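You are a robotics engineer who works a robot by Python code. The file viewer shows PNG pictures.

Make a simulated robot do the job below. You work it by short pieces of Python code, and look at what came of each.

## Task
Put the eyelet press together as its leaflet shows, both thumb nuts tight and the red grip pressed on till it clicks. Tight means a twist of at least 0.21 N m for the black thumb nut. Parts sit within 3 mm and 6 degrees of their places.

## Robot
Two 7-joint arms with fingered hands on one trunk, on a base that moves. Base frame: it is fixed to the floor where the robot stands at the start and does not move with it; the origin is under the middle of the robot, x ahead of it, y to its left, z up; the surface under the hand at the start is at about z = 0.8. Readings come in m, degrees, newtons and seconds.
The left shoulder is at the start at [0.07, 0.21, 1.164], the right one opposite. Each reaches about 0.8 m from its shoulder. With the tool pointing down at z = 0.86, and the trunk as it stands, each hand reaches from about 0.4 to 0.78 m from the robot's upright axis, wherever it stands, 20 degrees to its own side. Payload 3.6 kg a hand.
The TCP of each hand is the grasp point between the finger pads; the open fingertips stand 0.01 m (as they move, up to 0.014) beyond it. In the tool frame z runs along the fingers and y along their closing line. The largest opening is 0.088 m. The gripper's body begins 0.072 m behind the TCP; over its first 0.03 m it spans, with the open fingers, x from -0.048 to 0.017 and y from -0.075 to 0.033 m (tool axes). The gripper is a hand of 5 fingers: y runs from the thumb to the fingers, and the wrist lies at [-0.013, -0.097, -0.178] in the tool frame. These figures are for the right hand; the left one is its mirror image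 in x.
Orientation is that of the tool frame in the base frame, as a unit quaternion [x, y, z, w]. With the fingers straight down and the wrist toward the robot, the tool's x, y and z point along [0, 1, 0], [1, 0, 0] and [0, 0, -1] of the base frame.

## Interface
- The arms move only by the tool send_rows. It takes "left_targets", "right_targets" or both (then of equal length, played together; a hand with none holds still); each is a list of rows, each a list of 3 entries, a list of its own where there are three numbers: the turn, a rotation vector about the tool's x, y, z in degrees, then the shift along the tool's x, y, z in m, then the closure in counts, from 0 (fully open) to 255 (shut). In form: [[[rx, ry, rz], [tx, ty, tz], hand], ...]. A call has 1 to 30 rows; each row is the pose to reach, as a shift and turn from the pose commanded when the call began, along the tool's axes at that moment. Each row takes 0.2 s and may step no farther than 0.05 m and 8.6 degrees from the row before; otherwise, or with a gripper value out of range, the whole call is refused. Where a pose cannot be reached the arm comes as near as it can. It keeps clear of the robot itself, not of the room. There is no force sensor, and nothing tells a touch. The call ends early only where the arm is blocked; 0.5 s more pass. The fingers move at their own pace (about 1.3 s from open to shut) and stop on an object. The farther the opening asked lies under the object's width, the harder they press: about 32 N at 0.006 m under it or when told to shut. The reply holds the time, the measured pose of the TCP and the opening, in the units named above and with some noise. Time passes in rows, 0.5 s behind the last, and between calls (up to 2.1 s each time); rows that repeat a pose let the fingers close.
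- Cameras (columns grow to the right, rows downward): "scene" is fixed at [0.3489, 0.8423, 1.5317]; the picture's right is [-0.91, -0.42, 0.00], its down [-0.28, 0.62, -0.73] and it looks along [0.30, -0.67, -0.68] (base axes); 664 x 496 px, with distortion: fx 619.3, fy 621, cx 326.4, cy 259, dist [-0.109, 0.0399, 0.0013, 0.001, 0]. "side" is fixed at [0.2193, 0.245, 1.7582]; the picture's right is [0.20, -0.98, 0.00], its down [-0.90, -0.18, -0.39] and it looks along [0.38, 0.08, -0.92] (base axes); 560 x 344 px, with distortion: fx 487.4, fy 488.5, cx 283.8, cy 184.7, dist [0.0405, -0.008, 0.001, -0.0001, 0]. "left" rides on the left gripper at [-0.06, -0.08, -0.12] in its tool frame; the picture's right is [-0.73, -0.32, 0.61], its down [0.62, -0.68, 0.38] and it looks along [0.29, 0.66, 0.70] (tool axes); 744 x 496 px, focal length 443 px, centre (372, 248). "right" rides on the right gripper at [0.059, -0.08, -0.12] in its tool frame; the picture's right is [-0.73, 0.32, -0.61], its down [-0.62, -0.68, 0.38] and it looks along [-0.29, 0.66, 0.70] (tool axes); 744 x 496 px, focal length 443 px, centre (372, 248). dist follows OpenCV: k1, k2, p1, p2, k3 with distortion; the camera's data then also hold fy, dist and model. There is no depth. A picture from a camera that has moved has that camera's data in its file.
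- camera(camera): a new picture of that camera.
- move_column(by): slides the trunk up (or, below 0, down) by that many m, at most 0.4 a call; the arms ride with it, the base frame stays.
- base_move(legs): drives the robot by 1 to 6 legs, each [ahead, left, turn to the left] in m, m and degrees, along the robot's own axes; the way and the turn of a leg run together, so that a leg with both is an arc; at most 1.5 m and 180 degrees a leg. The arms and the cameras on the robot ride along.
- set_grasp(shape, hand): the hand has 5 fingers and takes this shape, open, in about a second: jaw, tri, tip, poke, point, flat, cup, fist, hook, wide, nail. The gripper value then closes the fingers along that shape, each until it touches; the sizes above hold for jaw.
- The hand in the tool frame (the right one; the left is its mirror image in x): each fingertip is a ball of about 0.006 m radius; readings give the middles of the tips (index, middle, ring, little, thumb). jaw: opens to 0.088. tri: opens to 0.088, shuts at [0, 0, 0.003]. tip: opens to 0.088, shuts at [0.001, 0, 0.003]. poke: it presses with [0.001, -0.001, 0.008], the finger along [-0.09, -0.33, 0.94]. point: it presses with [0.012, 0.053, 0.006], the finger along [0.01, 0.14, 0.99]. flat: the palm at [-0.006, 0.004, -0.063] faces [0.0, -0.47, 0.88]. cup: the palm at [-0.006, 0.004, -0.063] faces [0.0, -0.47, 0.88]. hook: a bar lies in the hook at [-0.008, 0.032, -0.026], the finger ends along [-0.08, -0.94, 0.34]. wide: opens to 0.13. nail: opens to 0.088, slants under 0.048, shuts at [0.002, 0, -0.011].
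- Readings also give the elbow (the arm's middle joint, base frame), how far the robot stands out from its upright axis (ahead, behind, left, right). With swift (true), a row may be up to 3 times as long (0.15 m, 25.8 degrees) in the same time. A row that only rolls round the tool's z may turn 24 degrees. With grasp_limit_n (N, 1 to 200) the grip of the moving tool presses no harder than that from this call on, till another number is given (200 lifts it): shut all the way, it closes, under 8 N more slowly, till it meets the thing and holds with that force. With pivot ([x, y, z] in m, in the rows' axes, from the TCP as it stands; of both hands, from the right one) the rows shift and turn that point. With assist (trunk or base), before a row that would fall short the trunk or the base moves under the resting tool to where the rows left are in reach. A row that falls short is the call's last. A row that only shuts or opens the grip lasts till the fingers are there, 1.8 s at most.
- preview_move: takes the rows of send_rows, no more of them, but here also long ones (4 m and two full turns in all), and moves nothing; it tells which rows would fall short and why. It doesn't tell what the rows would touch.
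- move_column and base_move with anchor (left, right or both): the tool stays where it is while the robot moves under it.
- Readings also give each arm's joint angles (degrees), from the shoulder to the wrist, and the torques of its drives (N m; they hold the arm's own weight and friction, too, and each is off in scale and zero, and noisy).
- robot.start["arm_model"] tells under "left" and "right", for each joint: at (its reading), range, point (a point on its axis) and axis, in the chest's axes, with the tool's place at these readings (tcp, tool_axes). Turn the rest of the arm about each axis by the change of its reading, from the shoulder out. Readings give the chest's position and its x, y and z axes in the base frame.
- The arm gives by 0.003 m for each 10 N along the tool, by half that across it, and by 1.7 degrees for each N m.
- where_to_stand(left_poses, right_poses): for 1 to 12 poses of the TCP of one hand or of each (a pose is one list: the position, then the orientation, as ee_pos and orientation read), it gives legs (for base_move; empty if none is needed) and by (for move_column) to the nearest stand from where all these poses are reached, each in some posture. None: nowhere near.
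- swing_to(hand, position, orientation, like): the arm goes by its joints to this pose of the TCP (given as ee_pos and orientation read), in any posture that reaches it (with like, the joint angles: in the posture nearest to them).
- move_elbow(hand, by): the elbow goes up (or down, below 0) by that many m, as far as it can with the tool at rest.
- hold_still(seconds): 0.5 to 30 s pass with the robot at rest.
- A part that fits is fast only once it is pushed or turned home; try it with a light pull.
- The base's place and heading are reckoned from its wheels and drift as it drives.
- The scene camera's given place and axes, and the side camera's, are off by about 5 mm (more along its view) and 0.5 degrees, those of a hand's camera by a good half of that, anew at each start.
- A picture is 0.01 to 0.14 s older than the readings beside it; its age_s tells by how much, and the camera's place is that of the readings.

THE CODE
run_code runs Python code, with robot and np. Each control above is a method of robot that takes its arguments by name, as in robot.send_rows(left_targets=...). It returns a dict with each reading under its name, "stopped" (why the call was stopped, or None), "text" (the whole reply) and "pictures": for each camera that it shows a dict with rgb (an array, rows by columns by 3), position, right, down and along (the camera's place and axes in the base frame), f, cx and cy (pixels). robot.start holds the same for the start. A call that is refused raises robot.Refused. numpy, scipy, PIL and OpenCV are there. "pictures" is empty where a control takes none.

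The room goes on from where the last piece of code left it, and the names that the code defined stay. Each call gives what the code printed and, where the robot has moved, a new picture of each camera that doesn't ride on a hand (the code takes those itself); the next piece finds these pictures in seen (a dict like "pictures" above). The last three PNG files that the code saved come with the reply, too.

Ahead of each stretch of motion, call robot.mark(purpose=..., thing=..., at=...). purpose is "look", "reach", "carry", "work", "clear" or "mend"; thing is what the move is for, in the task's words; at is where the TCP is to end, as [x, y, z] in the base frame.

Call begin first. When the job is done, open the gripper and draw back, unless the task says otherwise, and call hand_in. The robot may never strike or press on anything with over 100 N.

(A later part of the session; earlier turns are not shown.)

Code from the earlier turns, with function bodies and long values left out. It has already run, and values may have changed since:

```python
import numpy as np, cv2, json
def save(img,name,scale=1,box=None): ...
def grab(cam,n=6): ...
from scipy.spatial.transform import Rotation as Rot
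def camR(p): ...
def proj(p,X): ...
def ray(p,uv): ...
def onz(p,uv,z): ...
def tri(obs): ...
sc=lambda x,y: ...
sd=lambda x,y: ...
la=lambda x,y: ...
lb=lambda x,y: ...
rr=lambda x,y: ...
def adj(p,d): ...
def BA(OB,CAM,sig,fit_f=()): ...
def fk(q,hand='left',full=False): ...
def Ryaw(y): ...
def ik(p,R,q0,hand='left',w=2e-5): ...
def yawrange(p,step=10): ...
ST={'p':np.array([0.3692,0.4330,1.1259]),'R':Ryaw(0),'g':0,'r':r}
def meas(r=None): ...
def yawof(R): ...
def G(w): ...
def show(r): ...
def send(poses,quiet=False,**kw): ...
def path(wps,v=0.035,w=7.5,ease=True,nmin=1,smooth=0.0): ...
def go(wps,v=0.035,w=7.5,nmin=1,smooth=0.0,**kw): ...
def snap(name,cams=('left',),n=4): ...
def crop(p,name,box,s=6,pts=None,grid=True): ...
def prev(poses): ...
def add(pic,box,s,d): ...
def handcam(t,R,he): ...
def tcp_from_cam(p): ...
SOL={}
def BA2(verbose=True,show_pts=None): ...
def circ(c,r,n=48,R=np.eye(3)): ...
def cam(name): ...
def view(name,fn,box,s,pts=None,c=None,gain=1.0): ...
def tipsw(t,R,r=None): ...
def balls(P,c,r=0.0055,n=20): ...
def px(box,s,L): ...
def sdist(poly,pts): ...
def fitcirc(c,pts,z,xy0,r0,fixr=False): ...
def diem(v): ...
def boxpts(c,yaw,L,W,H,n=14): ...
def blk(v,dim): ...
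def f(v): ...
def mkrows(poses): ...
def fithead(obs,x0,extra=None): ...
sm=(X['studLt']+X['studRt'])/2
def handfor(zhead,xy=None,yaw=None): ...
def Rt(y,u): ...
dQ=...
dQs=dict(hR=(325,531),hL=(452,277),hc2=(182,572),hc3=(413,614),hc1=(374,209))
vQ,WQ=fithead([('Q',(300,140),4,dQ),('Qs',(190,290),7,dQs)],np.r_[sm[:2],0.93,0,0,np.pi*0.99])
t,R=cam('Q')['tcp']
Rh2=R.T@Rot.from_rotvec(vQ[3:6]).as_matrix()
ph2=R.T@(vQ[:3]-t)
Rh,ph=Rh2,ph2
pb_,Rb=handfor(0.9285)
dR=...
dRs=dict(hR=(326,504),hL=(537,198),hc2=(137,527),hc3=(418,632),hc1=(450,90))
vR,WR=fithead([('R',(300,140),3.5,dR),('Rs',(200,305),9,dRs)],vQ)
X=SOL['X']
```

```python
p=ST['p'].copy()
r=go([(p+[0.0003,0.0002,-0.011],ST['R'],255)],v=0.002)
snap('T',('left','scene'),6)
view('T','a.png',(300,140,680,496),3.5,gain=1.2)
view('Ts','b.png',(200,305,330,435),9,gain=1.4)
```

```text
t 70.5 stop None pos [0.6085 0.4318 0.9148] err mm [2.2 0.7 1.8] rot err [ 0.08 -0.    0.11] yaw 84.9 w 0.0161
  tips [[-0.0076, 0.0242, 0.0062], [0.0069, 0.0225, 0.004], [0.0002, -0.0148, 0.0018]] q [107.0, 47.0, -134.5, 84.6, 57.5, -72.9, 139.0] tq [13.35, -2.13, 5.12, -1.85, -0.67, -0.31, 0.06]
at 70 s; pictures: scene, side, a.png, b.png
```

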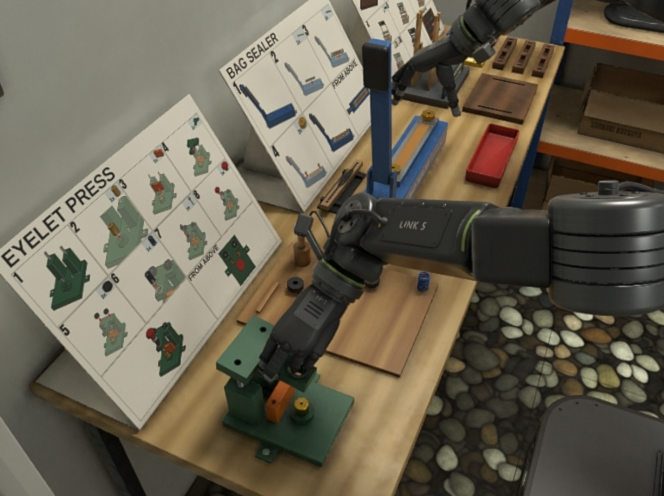

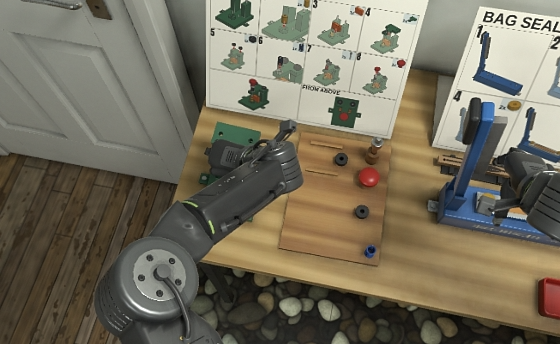

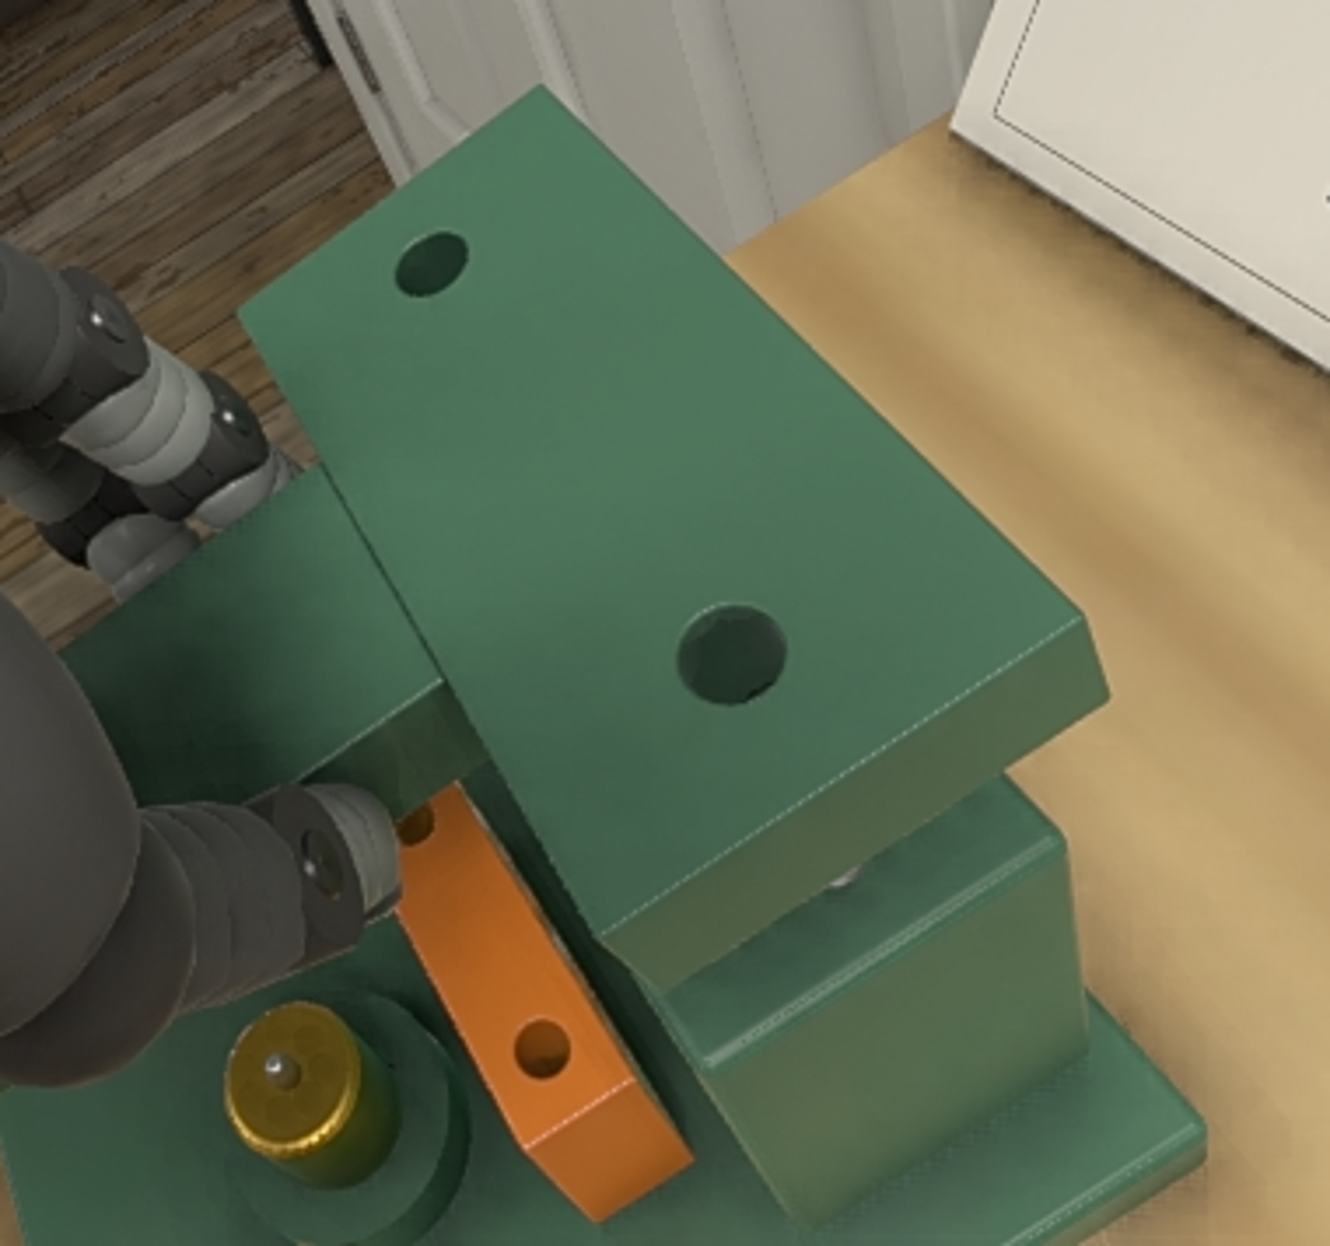

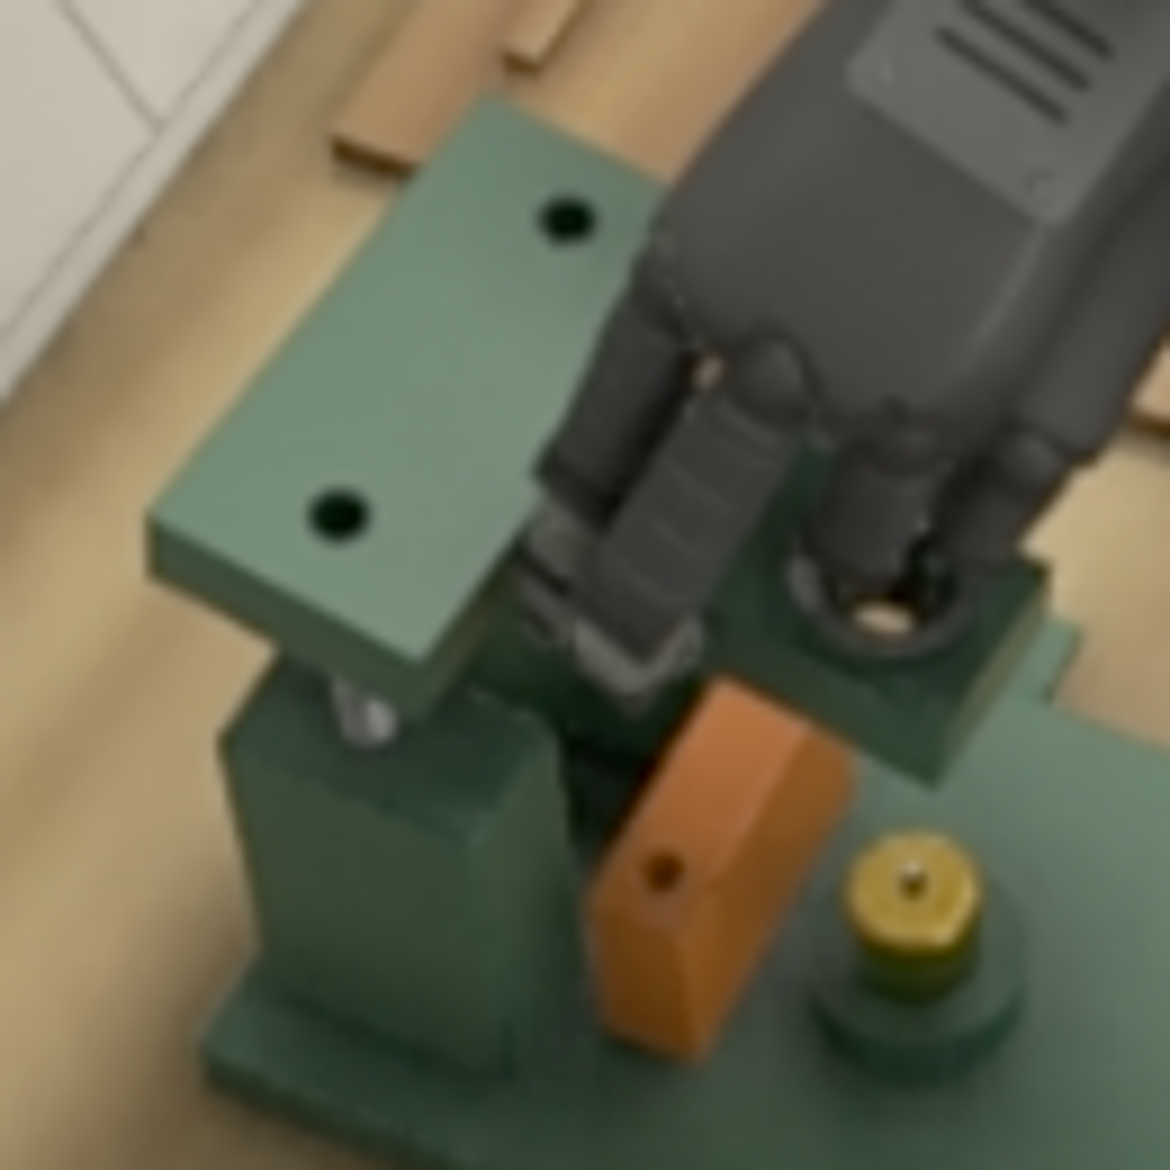

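```python
add('T',(300,140),3.5,dict(sR=(542,1049),dpin=(274,1063),so1=(632,1080),so2=(526,1147),lfc=(996,116)))
BA2(verbose=False,show_pts=['studLt','studRt']); print(SOL['d']['T'])
dT=dict(hL=(732,654),hR=(432,264),hc2=(542,84),hc3=(237,313),hc4=(598,937),hc1=(1085,616),hc1b=(1111,697),hc4b=(664,993))
dTs=dict(hR=(339,516),hL=(567,219),hc2=(147,514),hc3=(420,661),hc1=(489,96))
vT,WT=fithead([('T',(300,140),3.5,dT),('Ts',(200,305),9,dTs)],vR)
X=SOL['X'];print(WT(['hLb','hRb','ring']),X['studRt'],X['studLt'],cam('T')['tcp'][0])
for a,b in [((732,654),(567,219)),((432,264),(339,516))]: print(tri([(cam('T'),px((300,140),3.5,[a])[0]),(cam('S0'),px((200,305),9,[b])[0])]))
cT=cam('T'); hp=WT(['hL'])[0]; Rw=Rot.from_rotvec(vT[3:6]).as_matrix()
view('T','a.png',(480,300,540,360),16,[circ(hp,0.0045,40,Rw),circ(WT(['hLb'])[0],0.0045,40,Rw),circ(X['studRt'],0.0028,16)],gain=2)
```

```text
he [-4.6616  0.1947 -2.857 ] [ 0.1782  0.0647 -0.5003]
studLt [0.6479 0.4648 0.9083] {}
studRt [0.6478 0.4051 0.9082] {'A': [-1.0, -0.4]}
studRb [0.648  0.4052 0.8781] {'A': [1.2, -0.2], 'Q': [0.8, 0.6]}
hc4 [0.5678 0.2914 0.8258] {'A': [0.0, 0.8]}
die [0.6894 0.286  0.8391] {'S0': [-0.3, -1.0]}
trFL [0.7475 0.3202 0.8086] {'A': [0.1, 0.8]}
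o2 [0.4958 0.1736 0.8414] {'D0': [0.1, 0.8]}
o4 [0.5517 0.1708 0.8423] {'D0': [-0.8, -0.5]}
[-0.001  -0.0007 -0.0002 -0.0005 -0.001  -0.0002]
pos [0.6466 0.4328 0.9252] rpy [ -0.82   7.22 177.46] res [-1.3  1.7 -1.4  0.5 -1.1  0.9  2.  -2.   1.1 -1.6 -2.  -1.7  0.2  3.2  1.8 -0.4  0.3 -0.6 -0.4 -0.3 -0.  -0.8 -0.1 -2.4 -2.7 -1.7]
[[0.6474 0.403  0.9085]
 [0.65   0.4629 0.9093]
 [0.5774 0.4358 0.9205]] [0.6478 0.4051 0.9082] [0.6479 0.4648 0.9083] [0.6075 0.4311 0.9146]
(array([0.6454, 0.4029, 0.9247]), [array([-0.4,  0.6]), array([-0.2, -0.1])])
(array([0.6481, 0.463 , 0.9254]), [array([-0.1,  0.2]), array([-0.1, -0. ])])
at 70 s; pictures: a.png
```

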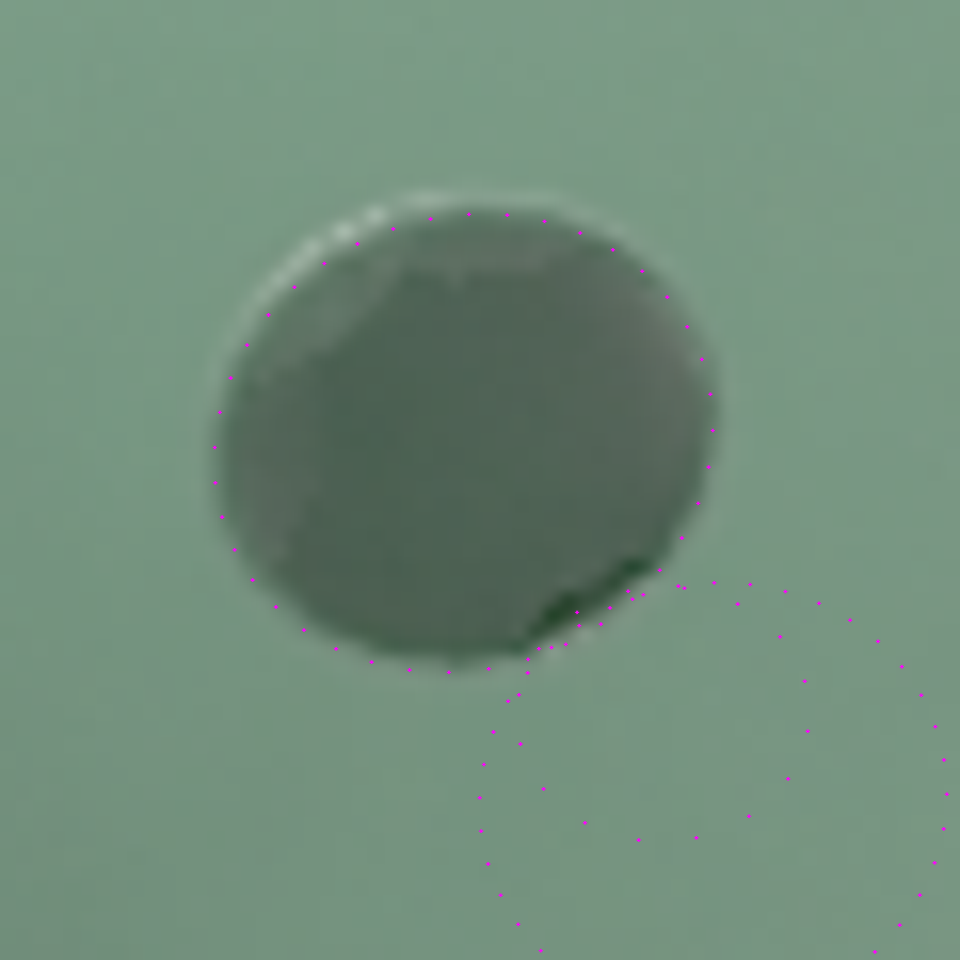

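```python
robot.mark(purpose='mend',thing='green head',at=[0.606,0.432,0.919])
p=ST['p'].copy()
r=go([(p+[-0.0013,0.0003,0.0062],ST['R'],255)],v=0.002)
snap('U',('left','scene'),6)
view('U','a.png',(300,140,680,496),3.5,gain=1.2)
view('Us','b.png',(200,305,330,435),9,gain=1.4)
```

```text
t 71.8 stop None pos [0.6058 0.4324 0.9188] err mm [ 0.8  1.  -0.4] rot err [0.2  0.1  0.13] yaw 84.9 w 0.0161
  tips [[-0.0076, 0.0242, 0.0062], [0.0069, 0.0225, 0.004], [-0.0017, -0.0147, 0.0011]] q [107.6, 47.5, -134.3, 85.2, 57.6, -73.6, 138.5] tq [14.74, -2.05, 5.31, -1.63, -0.72, -0.45, 0.1]
at 72 s; pictures: scene, side, a.png, b.png
```

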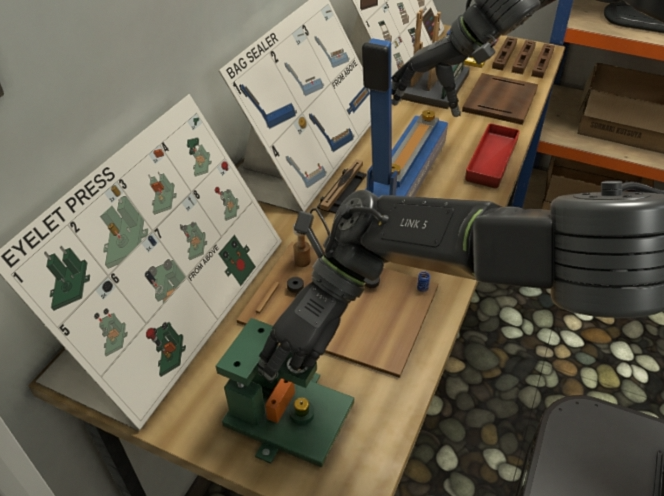

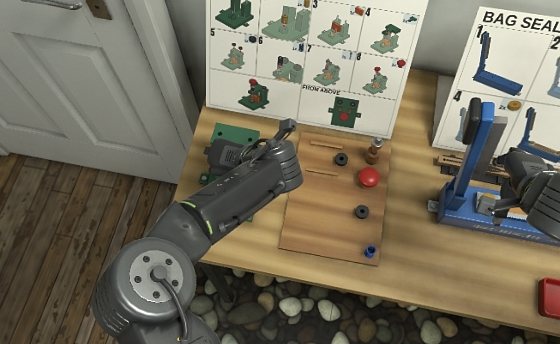

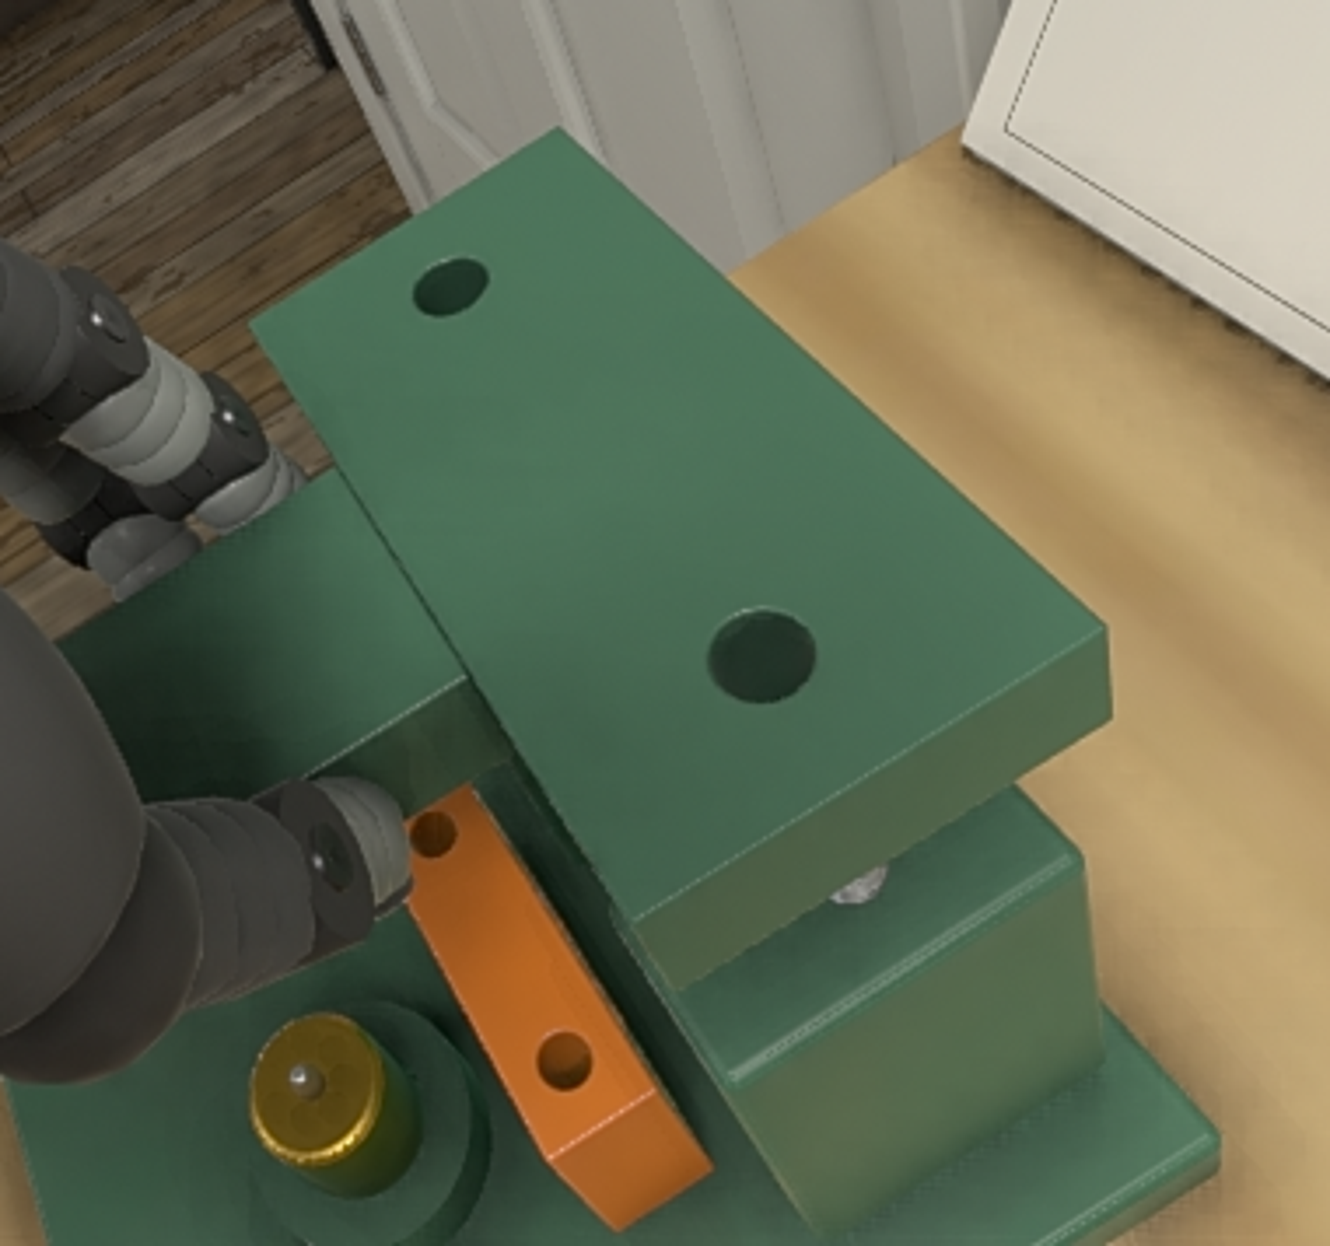

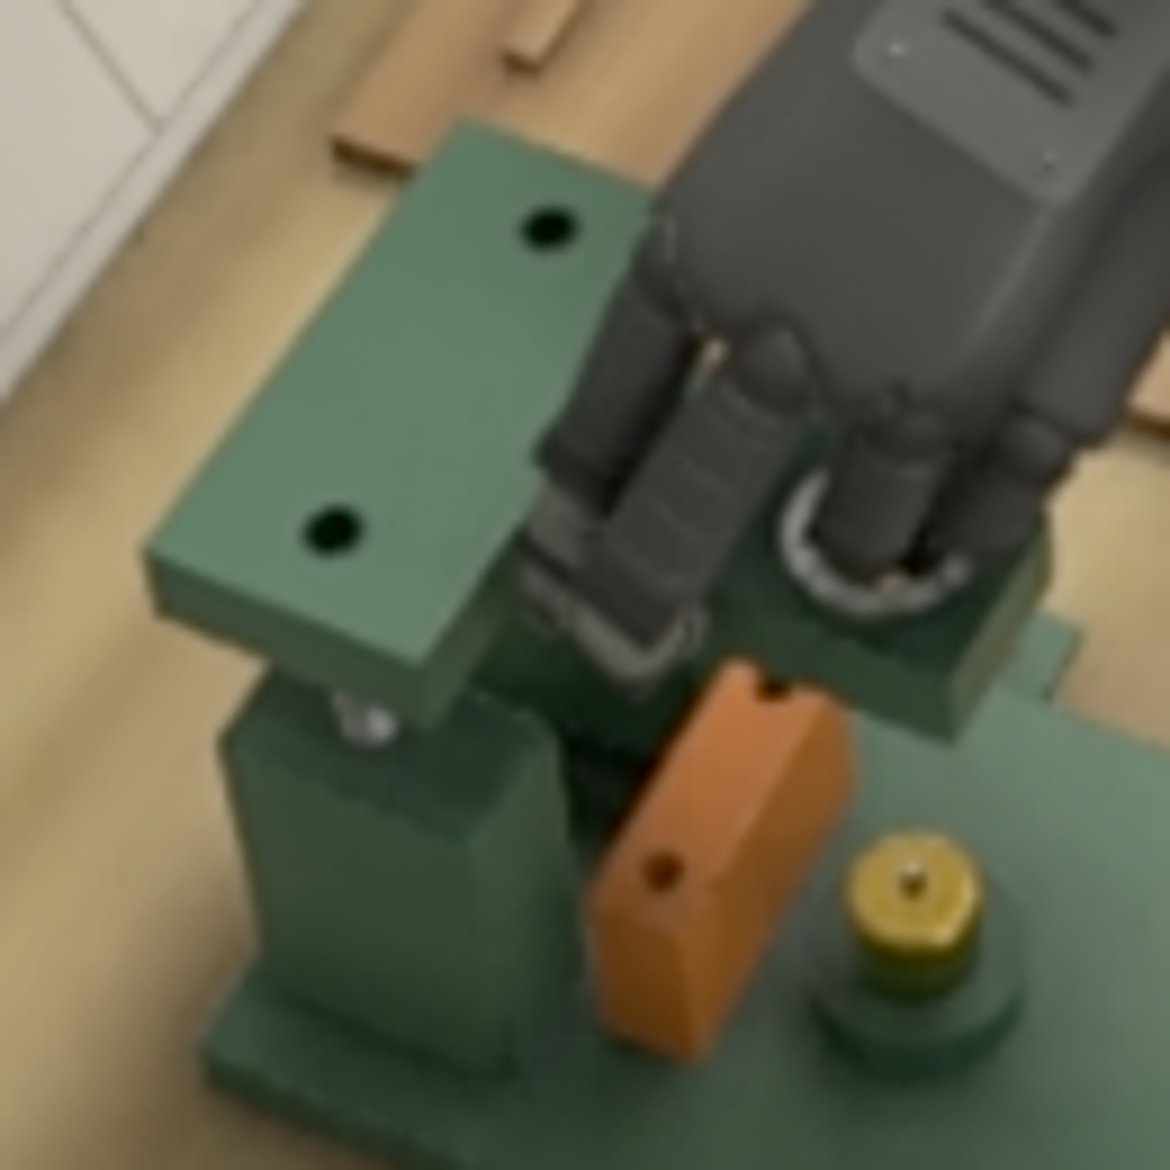

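```python
add('U',(300,140),3.5,dict(sR=(565,1060),sL=(433,833),dpin=(301,1075),so1=(652,1091),so2=(550,1158),lfc=(1008,131)))
BA2(verbose=False,show_pts=['studLt','studRt']); print(SOL['d']['U'])
dU=dict(hL=(762,656),hR=(451,287),hc2=(559,125),hc3=(249,324),hc4=(634,921),hc1=(1106,626),hc1b=(1113,718),hc4b=(678,992))
dUs=dict(hR=(333,529),hL=(550,228),hc2=(143,551),hc3=(422,662),hc1=(464,119))
vU,WU=fithead([('U',(300,140),3.5,dU),('Us',(200,305),9,dUs)],vR)
X=SOL['X'];print(WU(['hLb','hRb','ring']),X['studRt'],X['studLt'],cam('U')['tcp'][0])
for a,b in [((762,656),(550,228)),((451,287),(333,529))]: print(tri([(cam('U'),px((300,140),3.5,[a])[0]),(cam('S0'),px((200,305),9,[b])[0])]))
```

```text
he [-4.6555  0.1856 -2.8234] [ 0.1726  0.0734 -0.4883]
studLt [0.6478 0.4649 0.9082] {}
studRt [0.6478 0.4052 0.9082] {'A': [-1.0, -0.4]}
studRb [0.6479 0.4052 0.8781] {'A': [1.2, -0.1], 'Q': [0.9, 0.6]}
hc4 [0.5677 0.2914 0.8258] {'A': [0.0, 0.8]}
die [0.6893 0.2861 0.839 ] {'S0': [-0.3, -1.0]}
trFL [0.7474 0.3202 0.8085] {'A': [0.1, 0.8]}
o2 [0.4957 0.1736 0.8414] {'D0': [0.1, 0.8]}
o4 [0.5517 0.1708 0.8422] {'D0': [-0.8, -0.5]}
[ 0.0003 -0.0006  0.0002  0.0001 -0.001  -0.0001]
pos [0.6472 0.4348 0.9243] rpy [ -0.42   0.26 179.26] res [-0.8  1.6 -1.5 -0.2 -0.7  1.3  2.2 -1.1  0.7 -0.8 -1.  -1.1 -0.8  1.5  1.5 -0.9  0.7  0.3  0.2 -0.3  0.2 -2.2 -0.9 -1.7 -0.7 -1.7]
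[[0.6469 0.4049 0.9075]
 [0.6477 0.4649 0.908 ]
 [0.5779 0.4357 0.9279]] [0.6478 0.4052 0.9082] [0.6478 0.4649 0.9082] [0.6061 0.4318 0.919 ]
(array([0.6469, 0.4049, 0.9239]), [array([-0.1,  0.2]), array([-0., -0.])])
(array([0.6479, 0.4647, 0.9244]), [array([ 0.2, -0.2]), array([0.1, 0. ])])
at 72 s; pictures: none, as the robot has not moved
```

```python
p=ST['p'].copy(); Rz=Rot.from_euler('z',0.8,degrees=True).as_matrix(); piv=np.r_[X['studLt'][:2],p[2]]
p1=piv+Rz@(p-piv)+[0,0.0002,0]; R1=Rz@ST['R']
r=send([(p1,R1,255),(p1+[0,0,-0.0007],R1,255)]+[(p1+[0,0,-z],R1,255) for z in (0.0018,0.003,0.0045,0.006)])
snap('V',('left','scene'),6)
view('V','a.png',(300,140,680,496),3.5,gain=1.2)
view('Vs','b.png',(200,305,330,435),9,gain=1.4)
```

```text
t 73.3 stop None pos [0.606  0.4313 0.9137] err mm [0.5 0.3 0.5] rot err [-0.01  0.21  0.01] yaw 85.6 w 0.0161
  tips [[-0.0076, 0.0242, 0.0062], [0.0069, 0.0225, 0.004], [-0.0017, -0.0147, 0.0011]] q [106.7, 46.9, -134.0, 84.6, 58.0, -73.9, 139.2] tq [13.78, -2.9, 5.12, -1.89, -0.71, -0.36, 0.17]
at 73 s; pictures: scene, side, a.png, b.png
```

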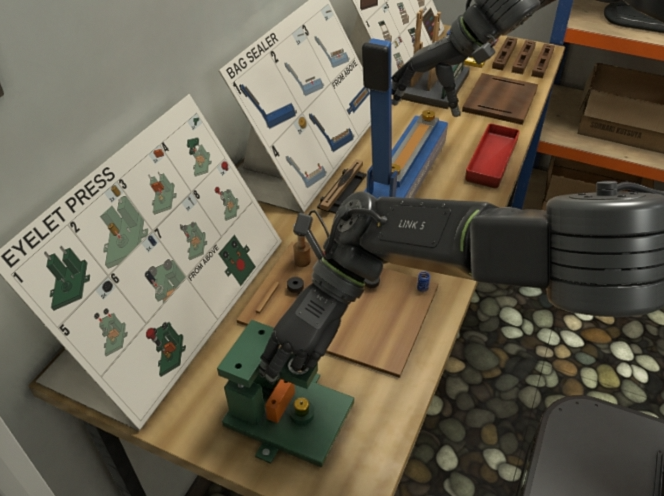

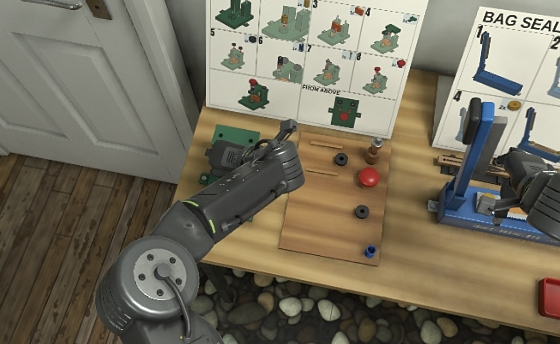

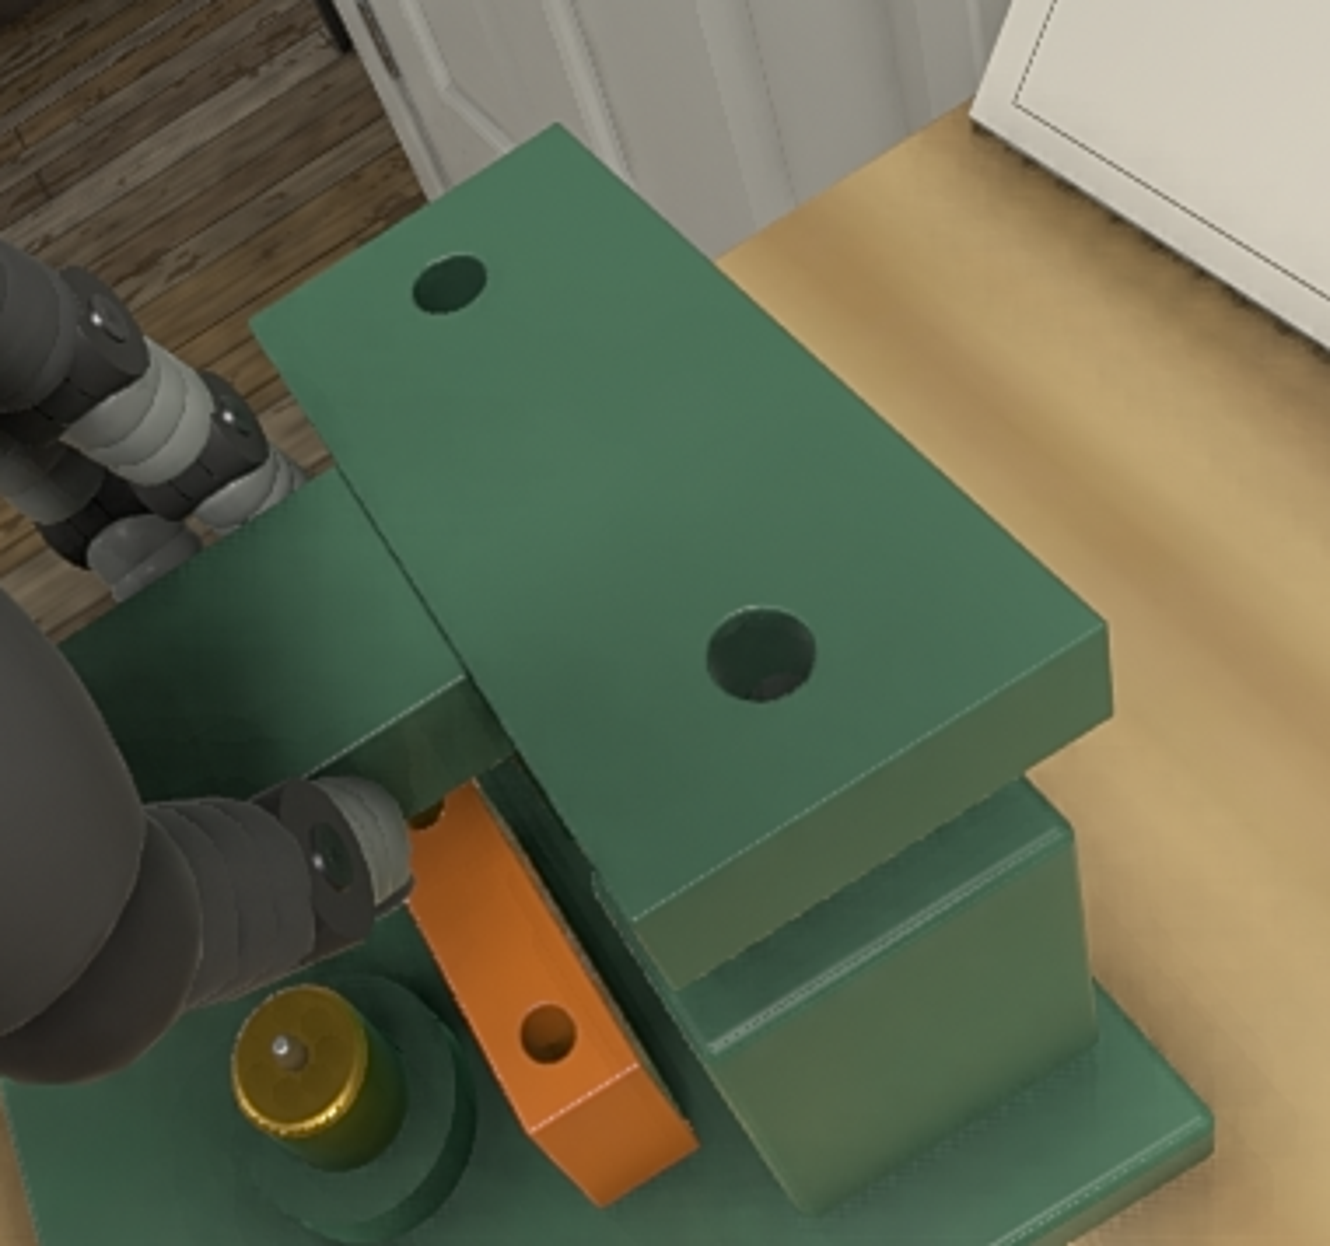

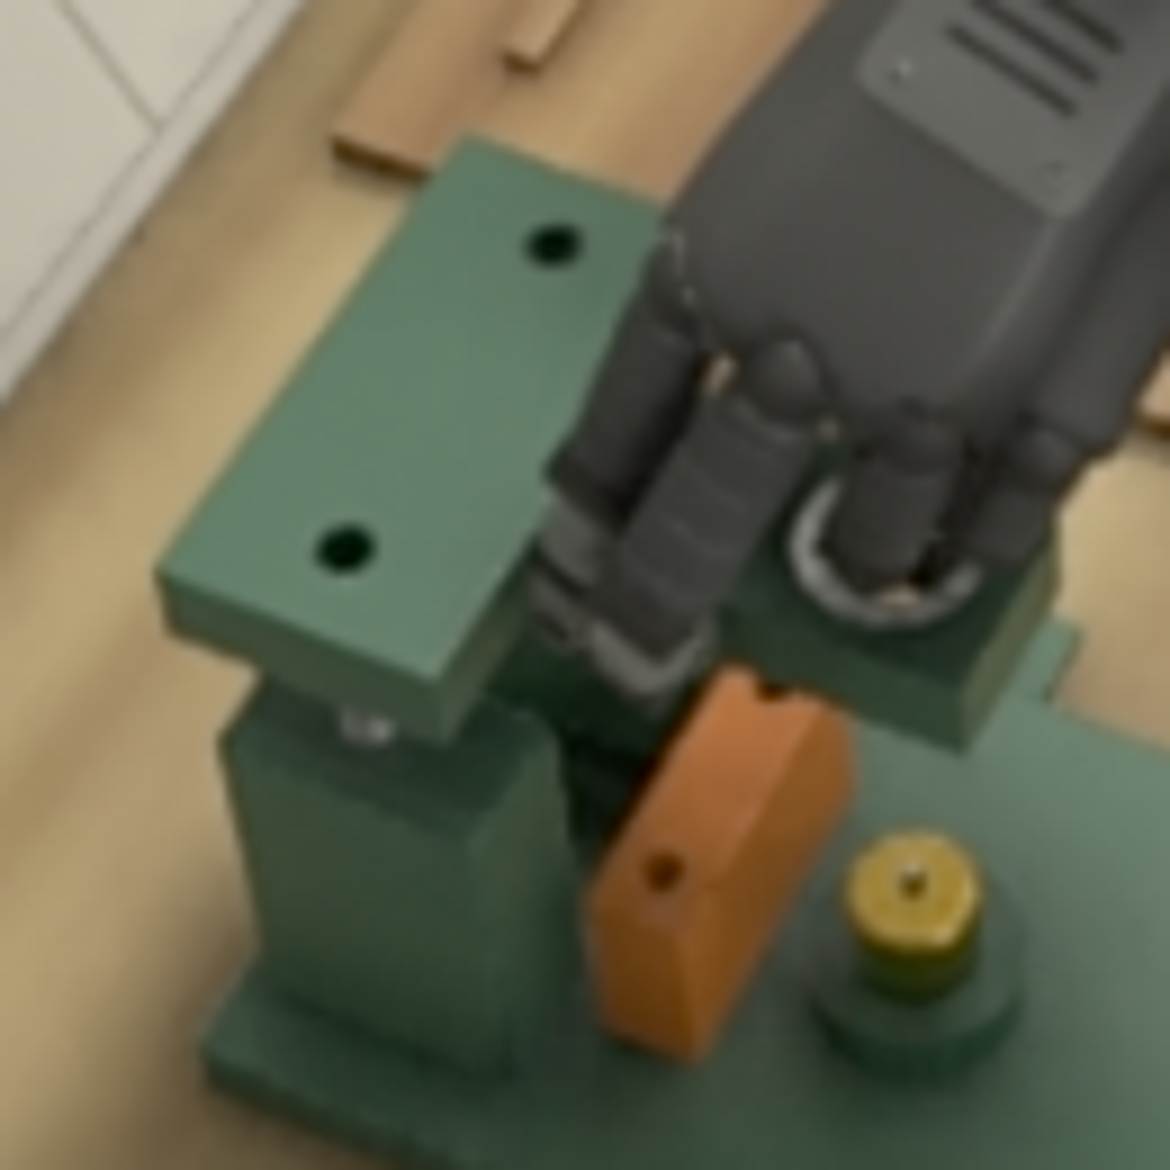

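```python
robot.mark(purpose='carry',thing='green head',at=[0.606,0.431,0.888])
p=ST['p'].copy()
r=go([([p[0]+0.0003,p[1]+0.0002,0.8878],ST['R'],255)],v=0.0035)
snap('W',('left','scene'),6)
view('W','a.png',(300,140,680,496),3.5,gain=1.2)
view('Ws','b.png',(200,305,330,435),9,gain=1.4)
```

```text
t 75.4 stop None pos [0.6045 0.4312 0.8889] err mm [-1.3  0.   1.1] rot err [0.09 0.09 0.02] yaw 85.6 w 0.0162
  tips [[-0.0076, 0.0242, 0.0062], [0.0069, 0.0225, 0.004], [-0.0017, -0.0147, 0.0011]] q [103.0, 46.0, -133.6, 82.6, 56.4, -72.1, 141.1] tq [12.39, -2.01, 4.36, -1.46, -0.35, -0.29, 0.07]
at 75 s; pictures: scene, side, a.png, b.png
```

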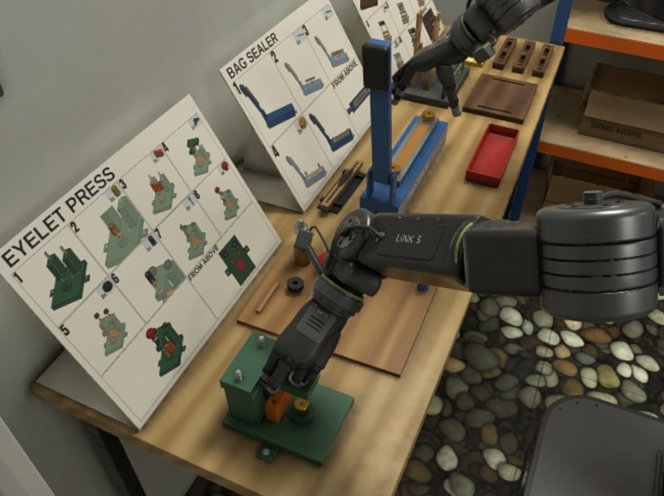

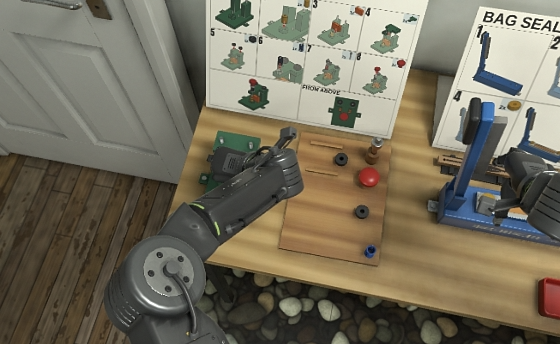

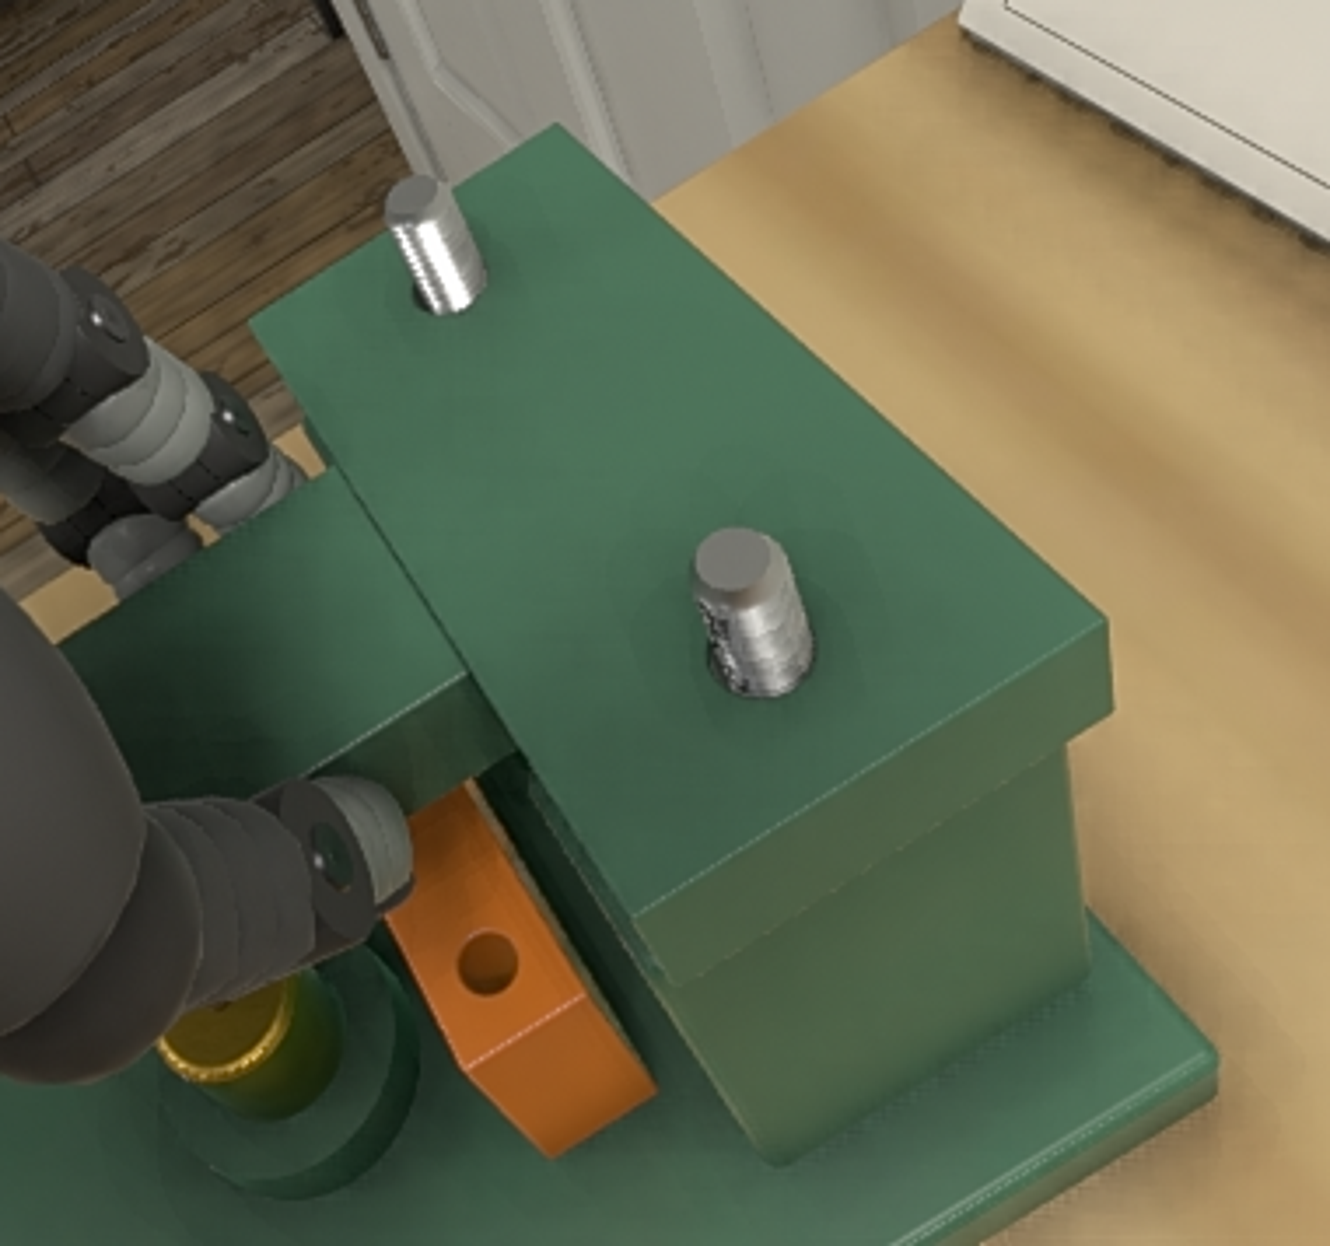

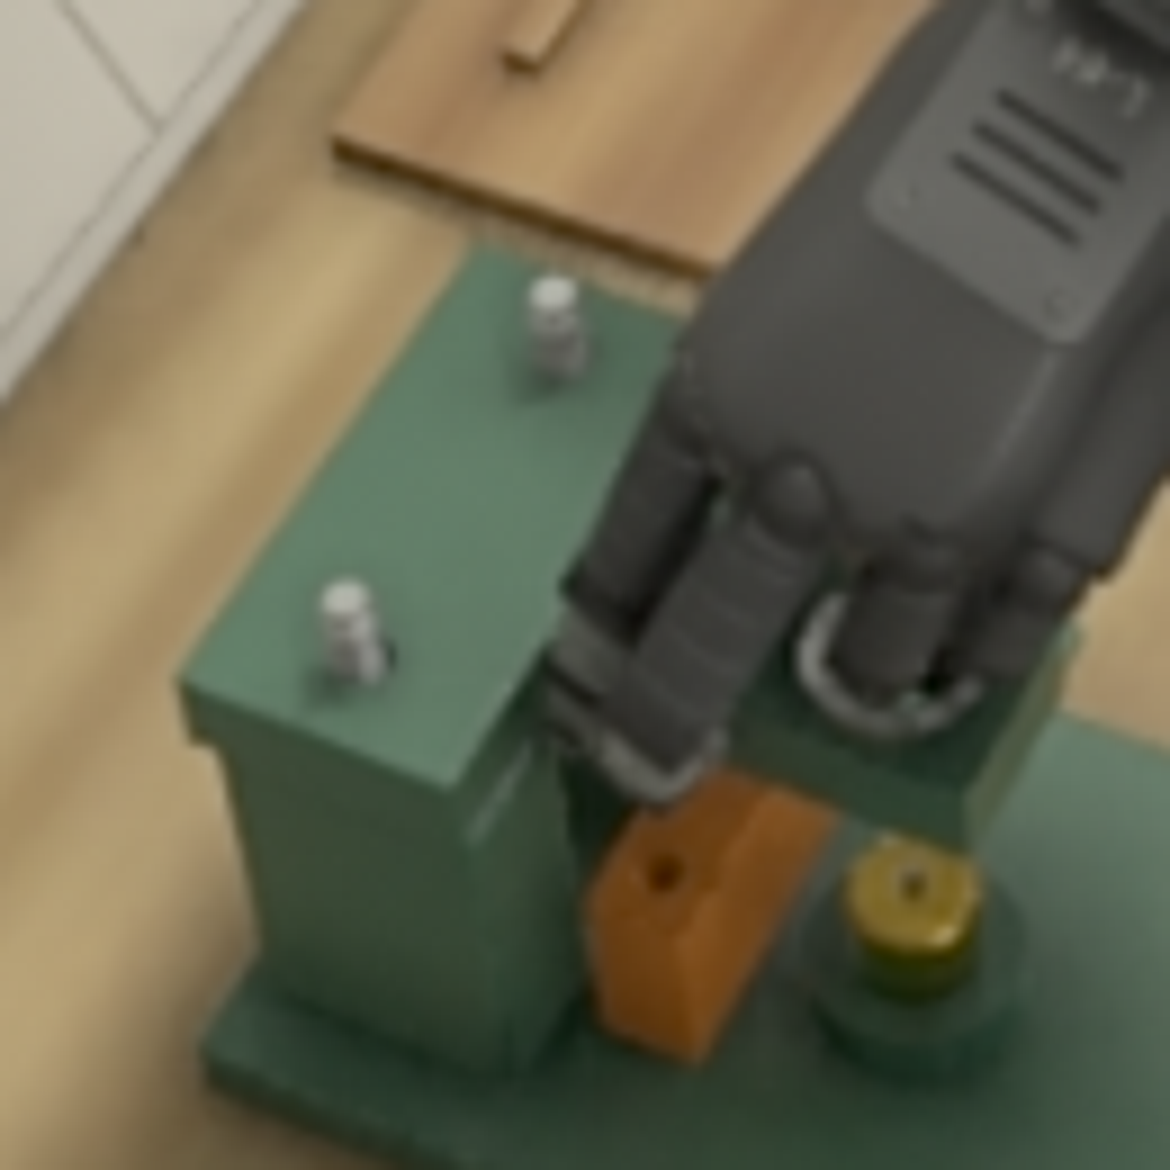

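```python
robot.mark(purpose='clear',thing='green head',at=[0.60,0.425,0.93])
p=ST['p'].copy(); R=ST['R'].copy()
r=send([(p+[0,0,0.001],R,G(0.05))])
nA=SOL['X']['nutA']; print(nA)
wps=[(p+[-0.004,-0.002,0.04],R,G(0.05),0.016),([0.63,0.33,0.935],Ryaw(50),G(0.046)),([0.688,0.232,0.885],Ryaw(17),G(0.044)),([nA[0],nA[1],0.85],Ryaw(15),G(0.044),0.012)]
rows=path(wps,smooth=0.8); print(len(rows))
robot.mark(purpose='reach',thing='first thumb nut',at=[nA[0],nA[1],0.823])
r=send(rows)
snap('X',('left','scene','side'),6)
X=SOL['X']
view('X','a.png',(0,0,744,496),2,[circ(nA,0.0135),circ(nA-[0,0,0.010],0.0135),circ(nA,0.004,16)]+[SOL['X'][k][None] for k in ['plT','k1','k2','trFR','lfT','lfR','lfB']],gain=1.2)
view('Xs','b.png',(200,305,330,435),9,[circ([0.5785,0.435,0.898],0.0135),boxpts([0.6485,0.435,0.8943],0,0.0438,0.0868,0.016)],gain=1.4)
```

```text
t 76.3 stop None pos [0.6064 0.432  0.8885] err mm [ 0.6  0.8 -0.3] rot err [-0.01  0.21  0.01] yaw 85.6 w 0.0423
  tips [[-0.0058, 0.0287, 0.0064], [0.0071, 0.0243, 0.0042], [-0.0016, -0.0204, 0.0016]] q [102.9, 46.0, -133.6, 82.4, 56.5, -72.0, 141.0] tq [13.2, -2.12, 4.56, -1.6, -0.56, -0.32, 0.12]
[0.6934 0.2232 0.8241]
17
t 80.3 stop None pos [0.6932 0.2223 0.8504] err mm [-0.2 -0.9  0.4] rot err [0.23 0.11 0.21] yaw 15.2 w 0.0447
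  tips [[-0.0069, 0.0281, 0.003], [0.0073, 0.0287, 0.0034], [-0.0002, -0.0292, 0.0029]] q [91.6, 26.3, -122.9, 63.2, 66.4, -43.1, 73.1] tq [15.85, -0.59, 4.47, -1.9, -0.4, 0.21, 0.13]
at 80 s; pictures: scene, side, a.png, b.png
```

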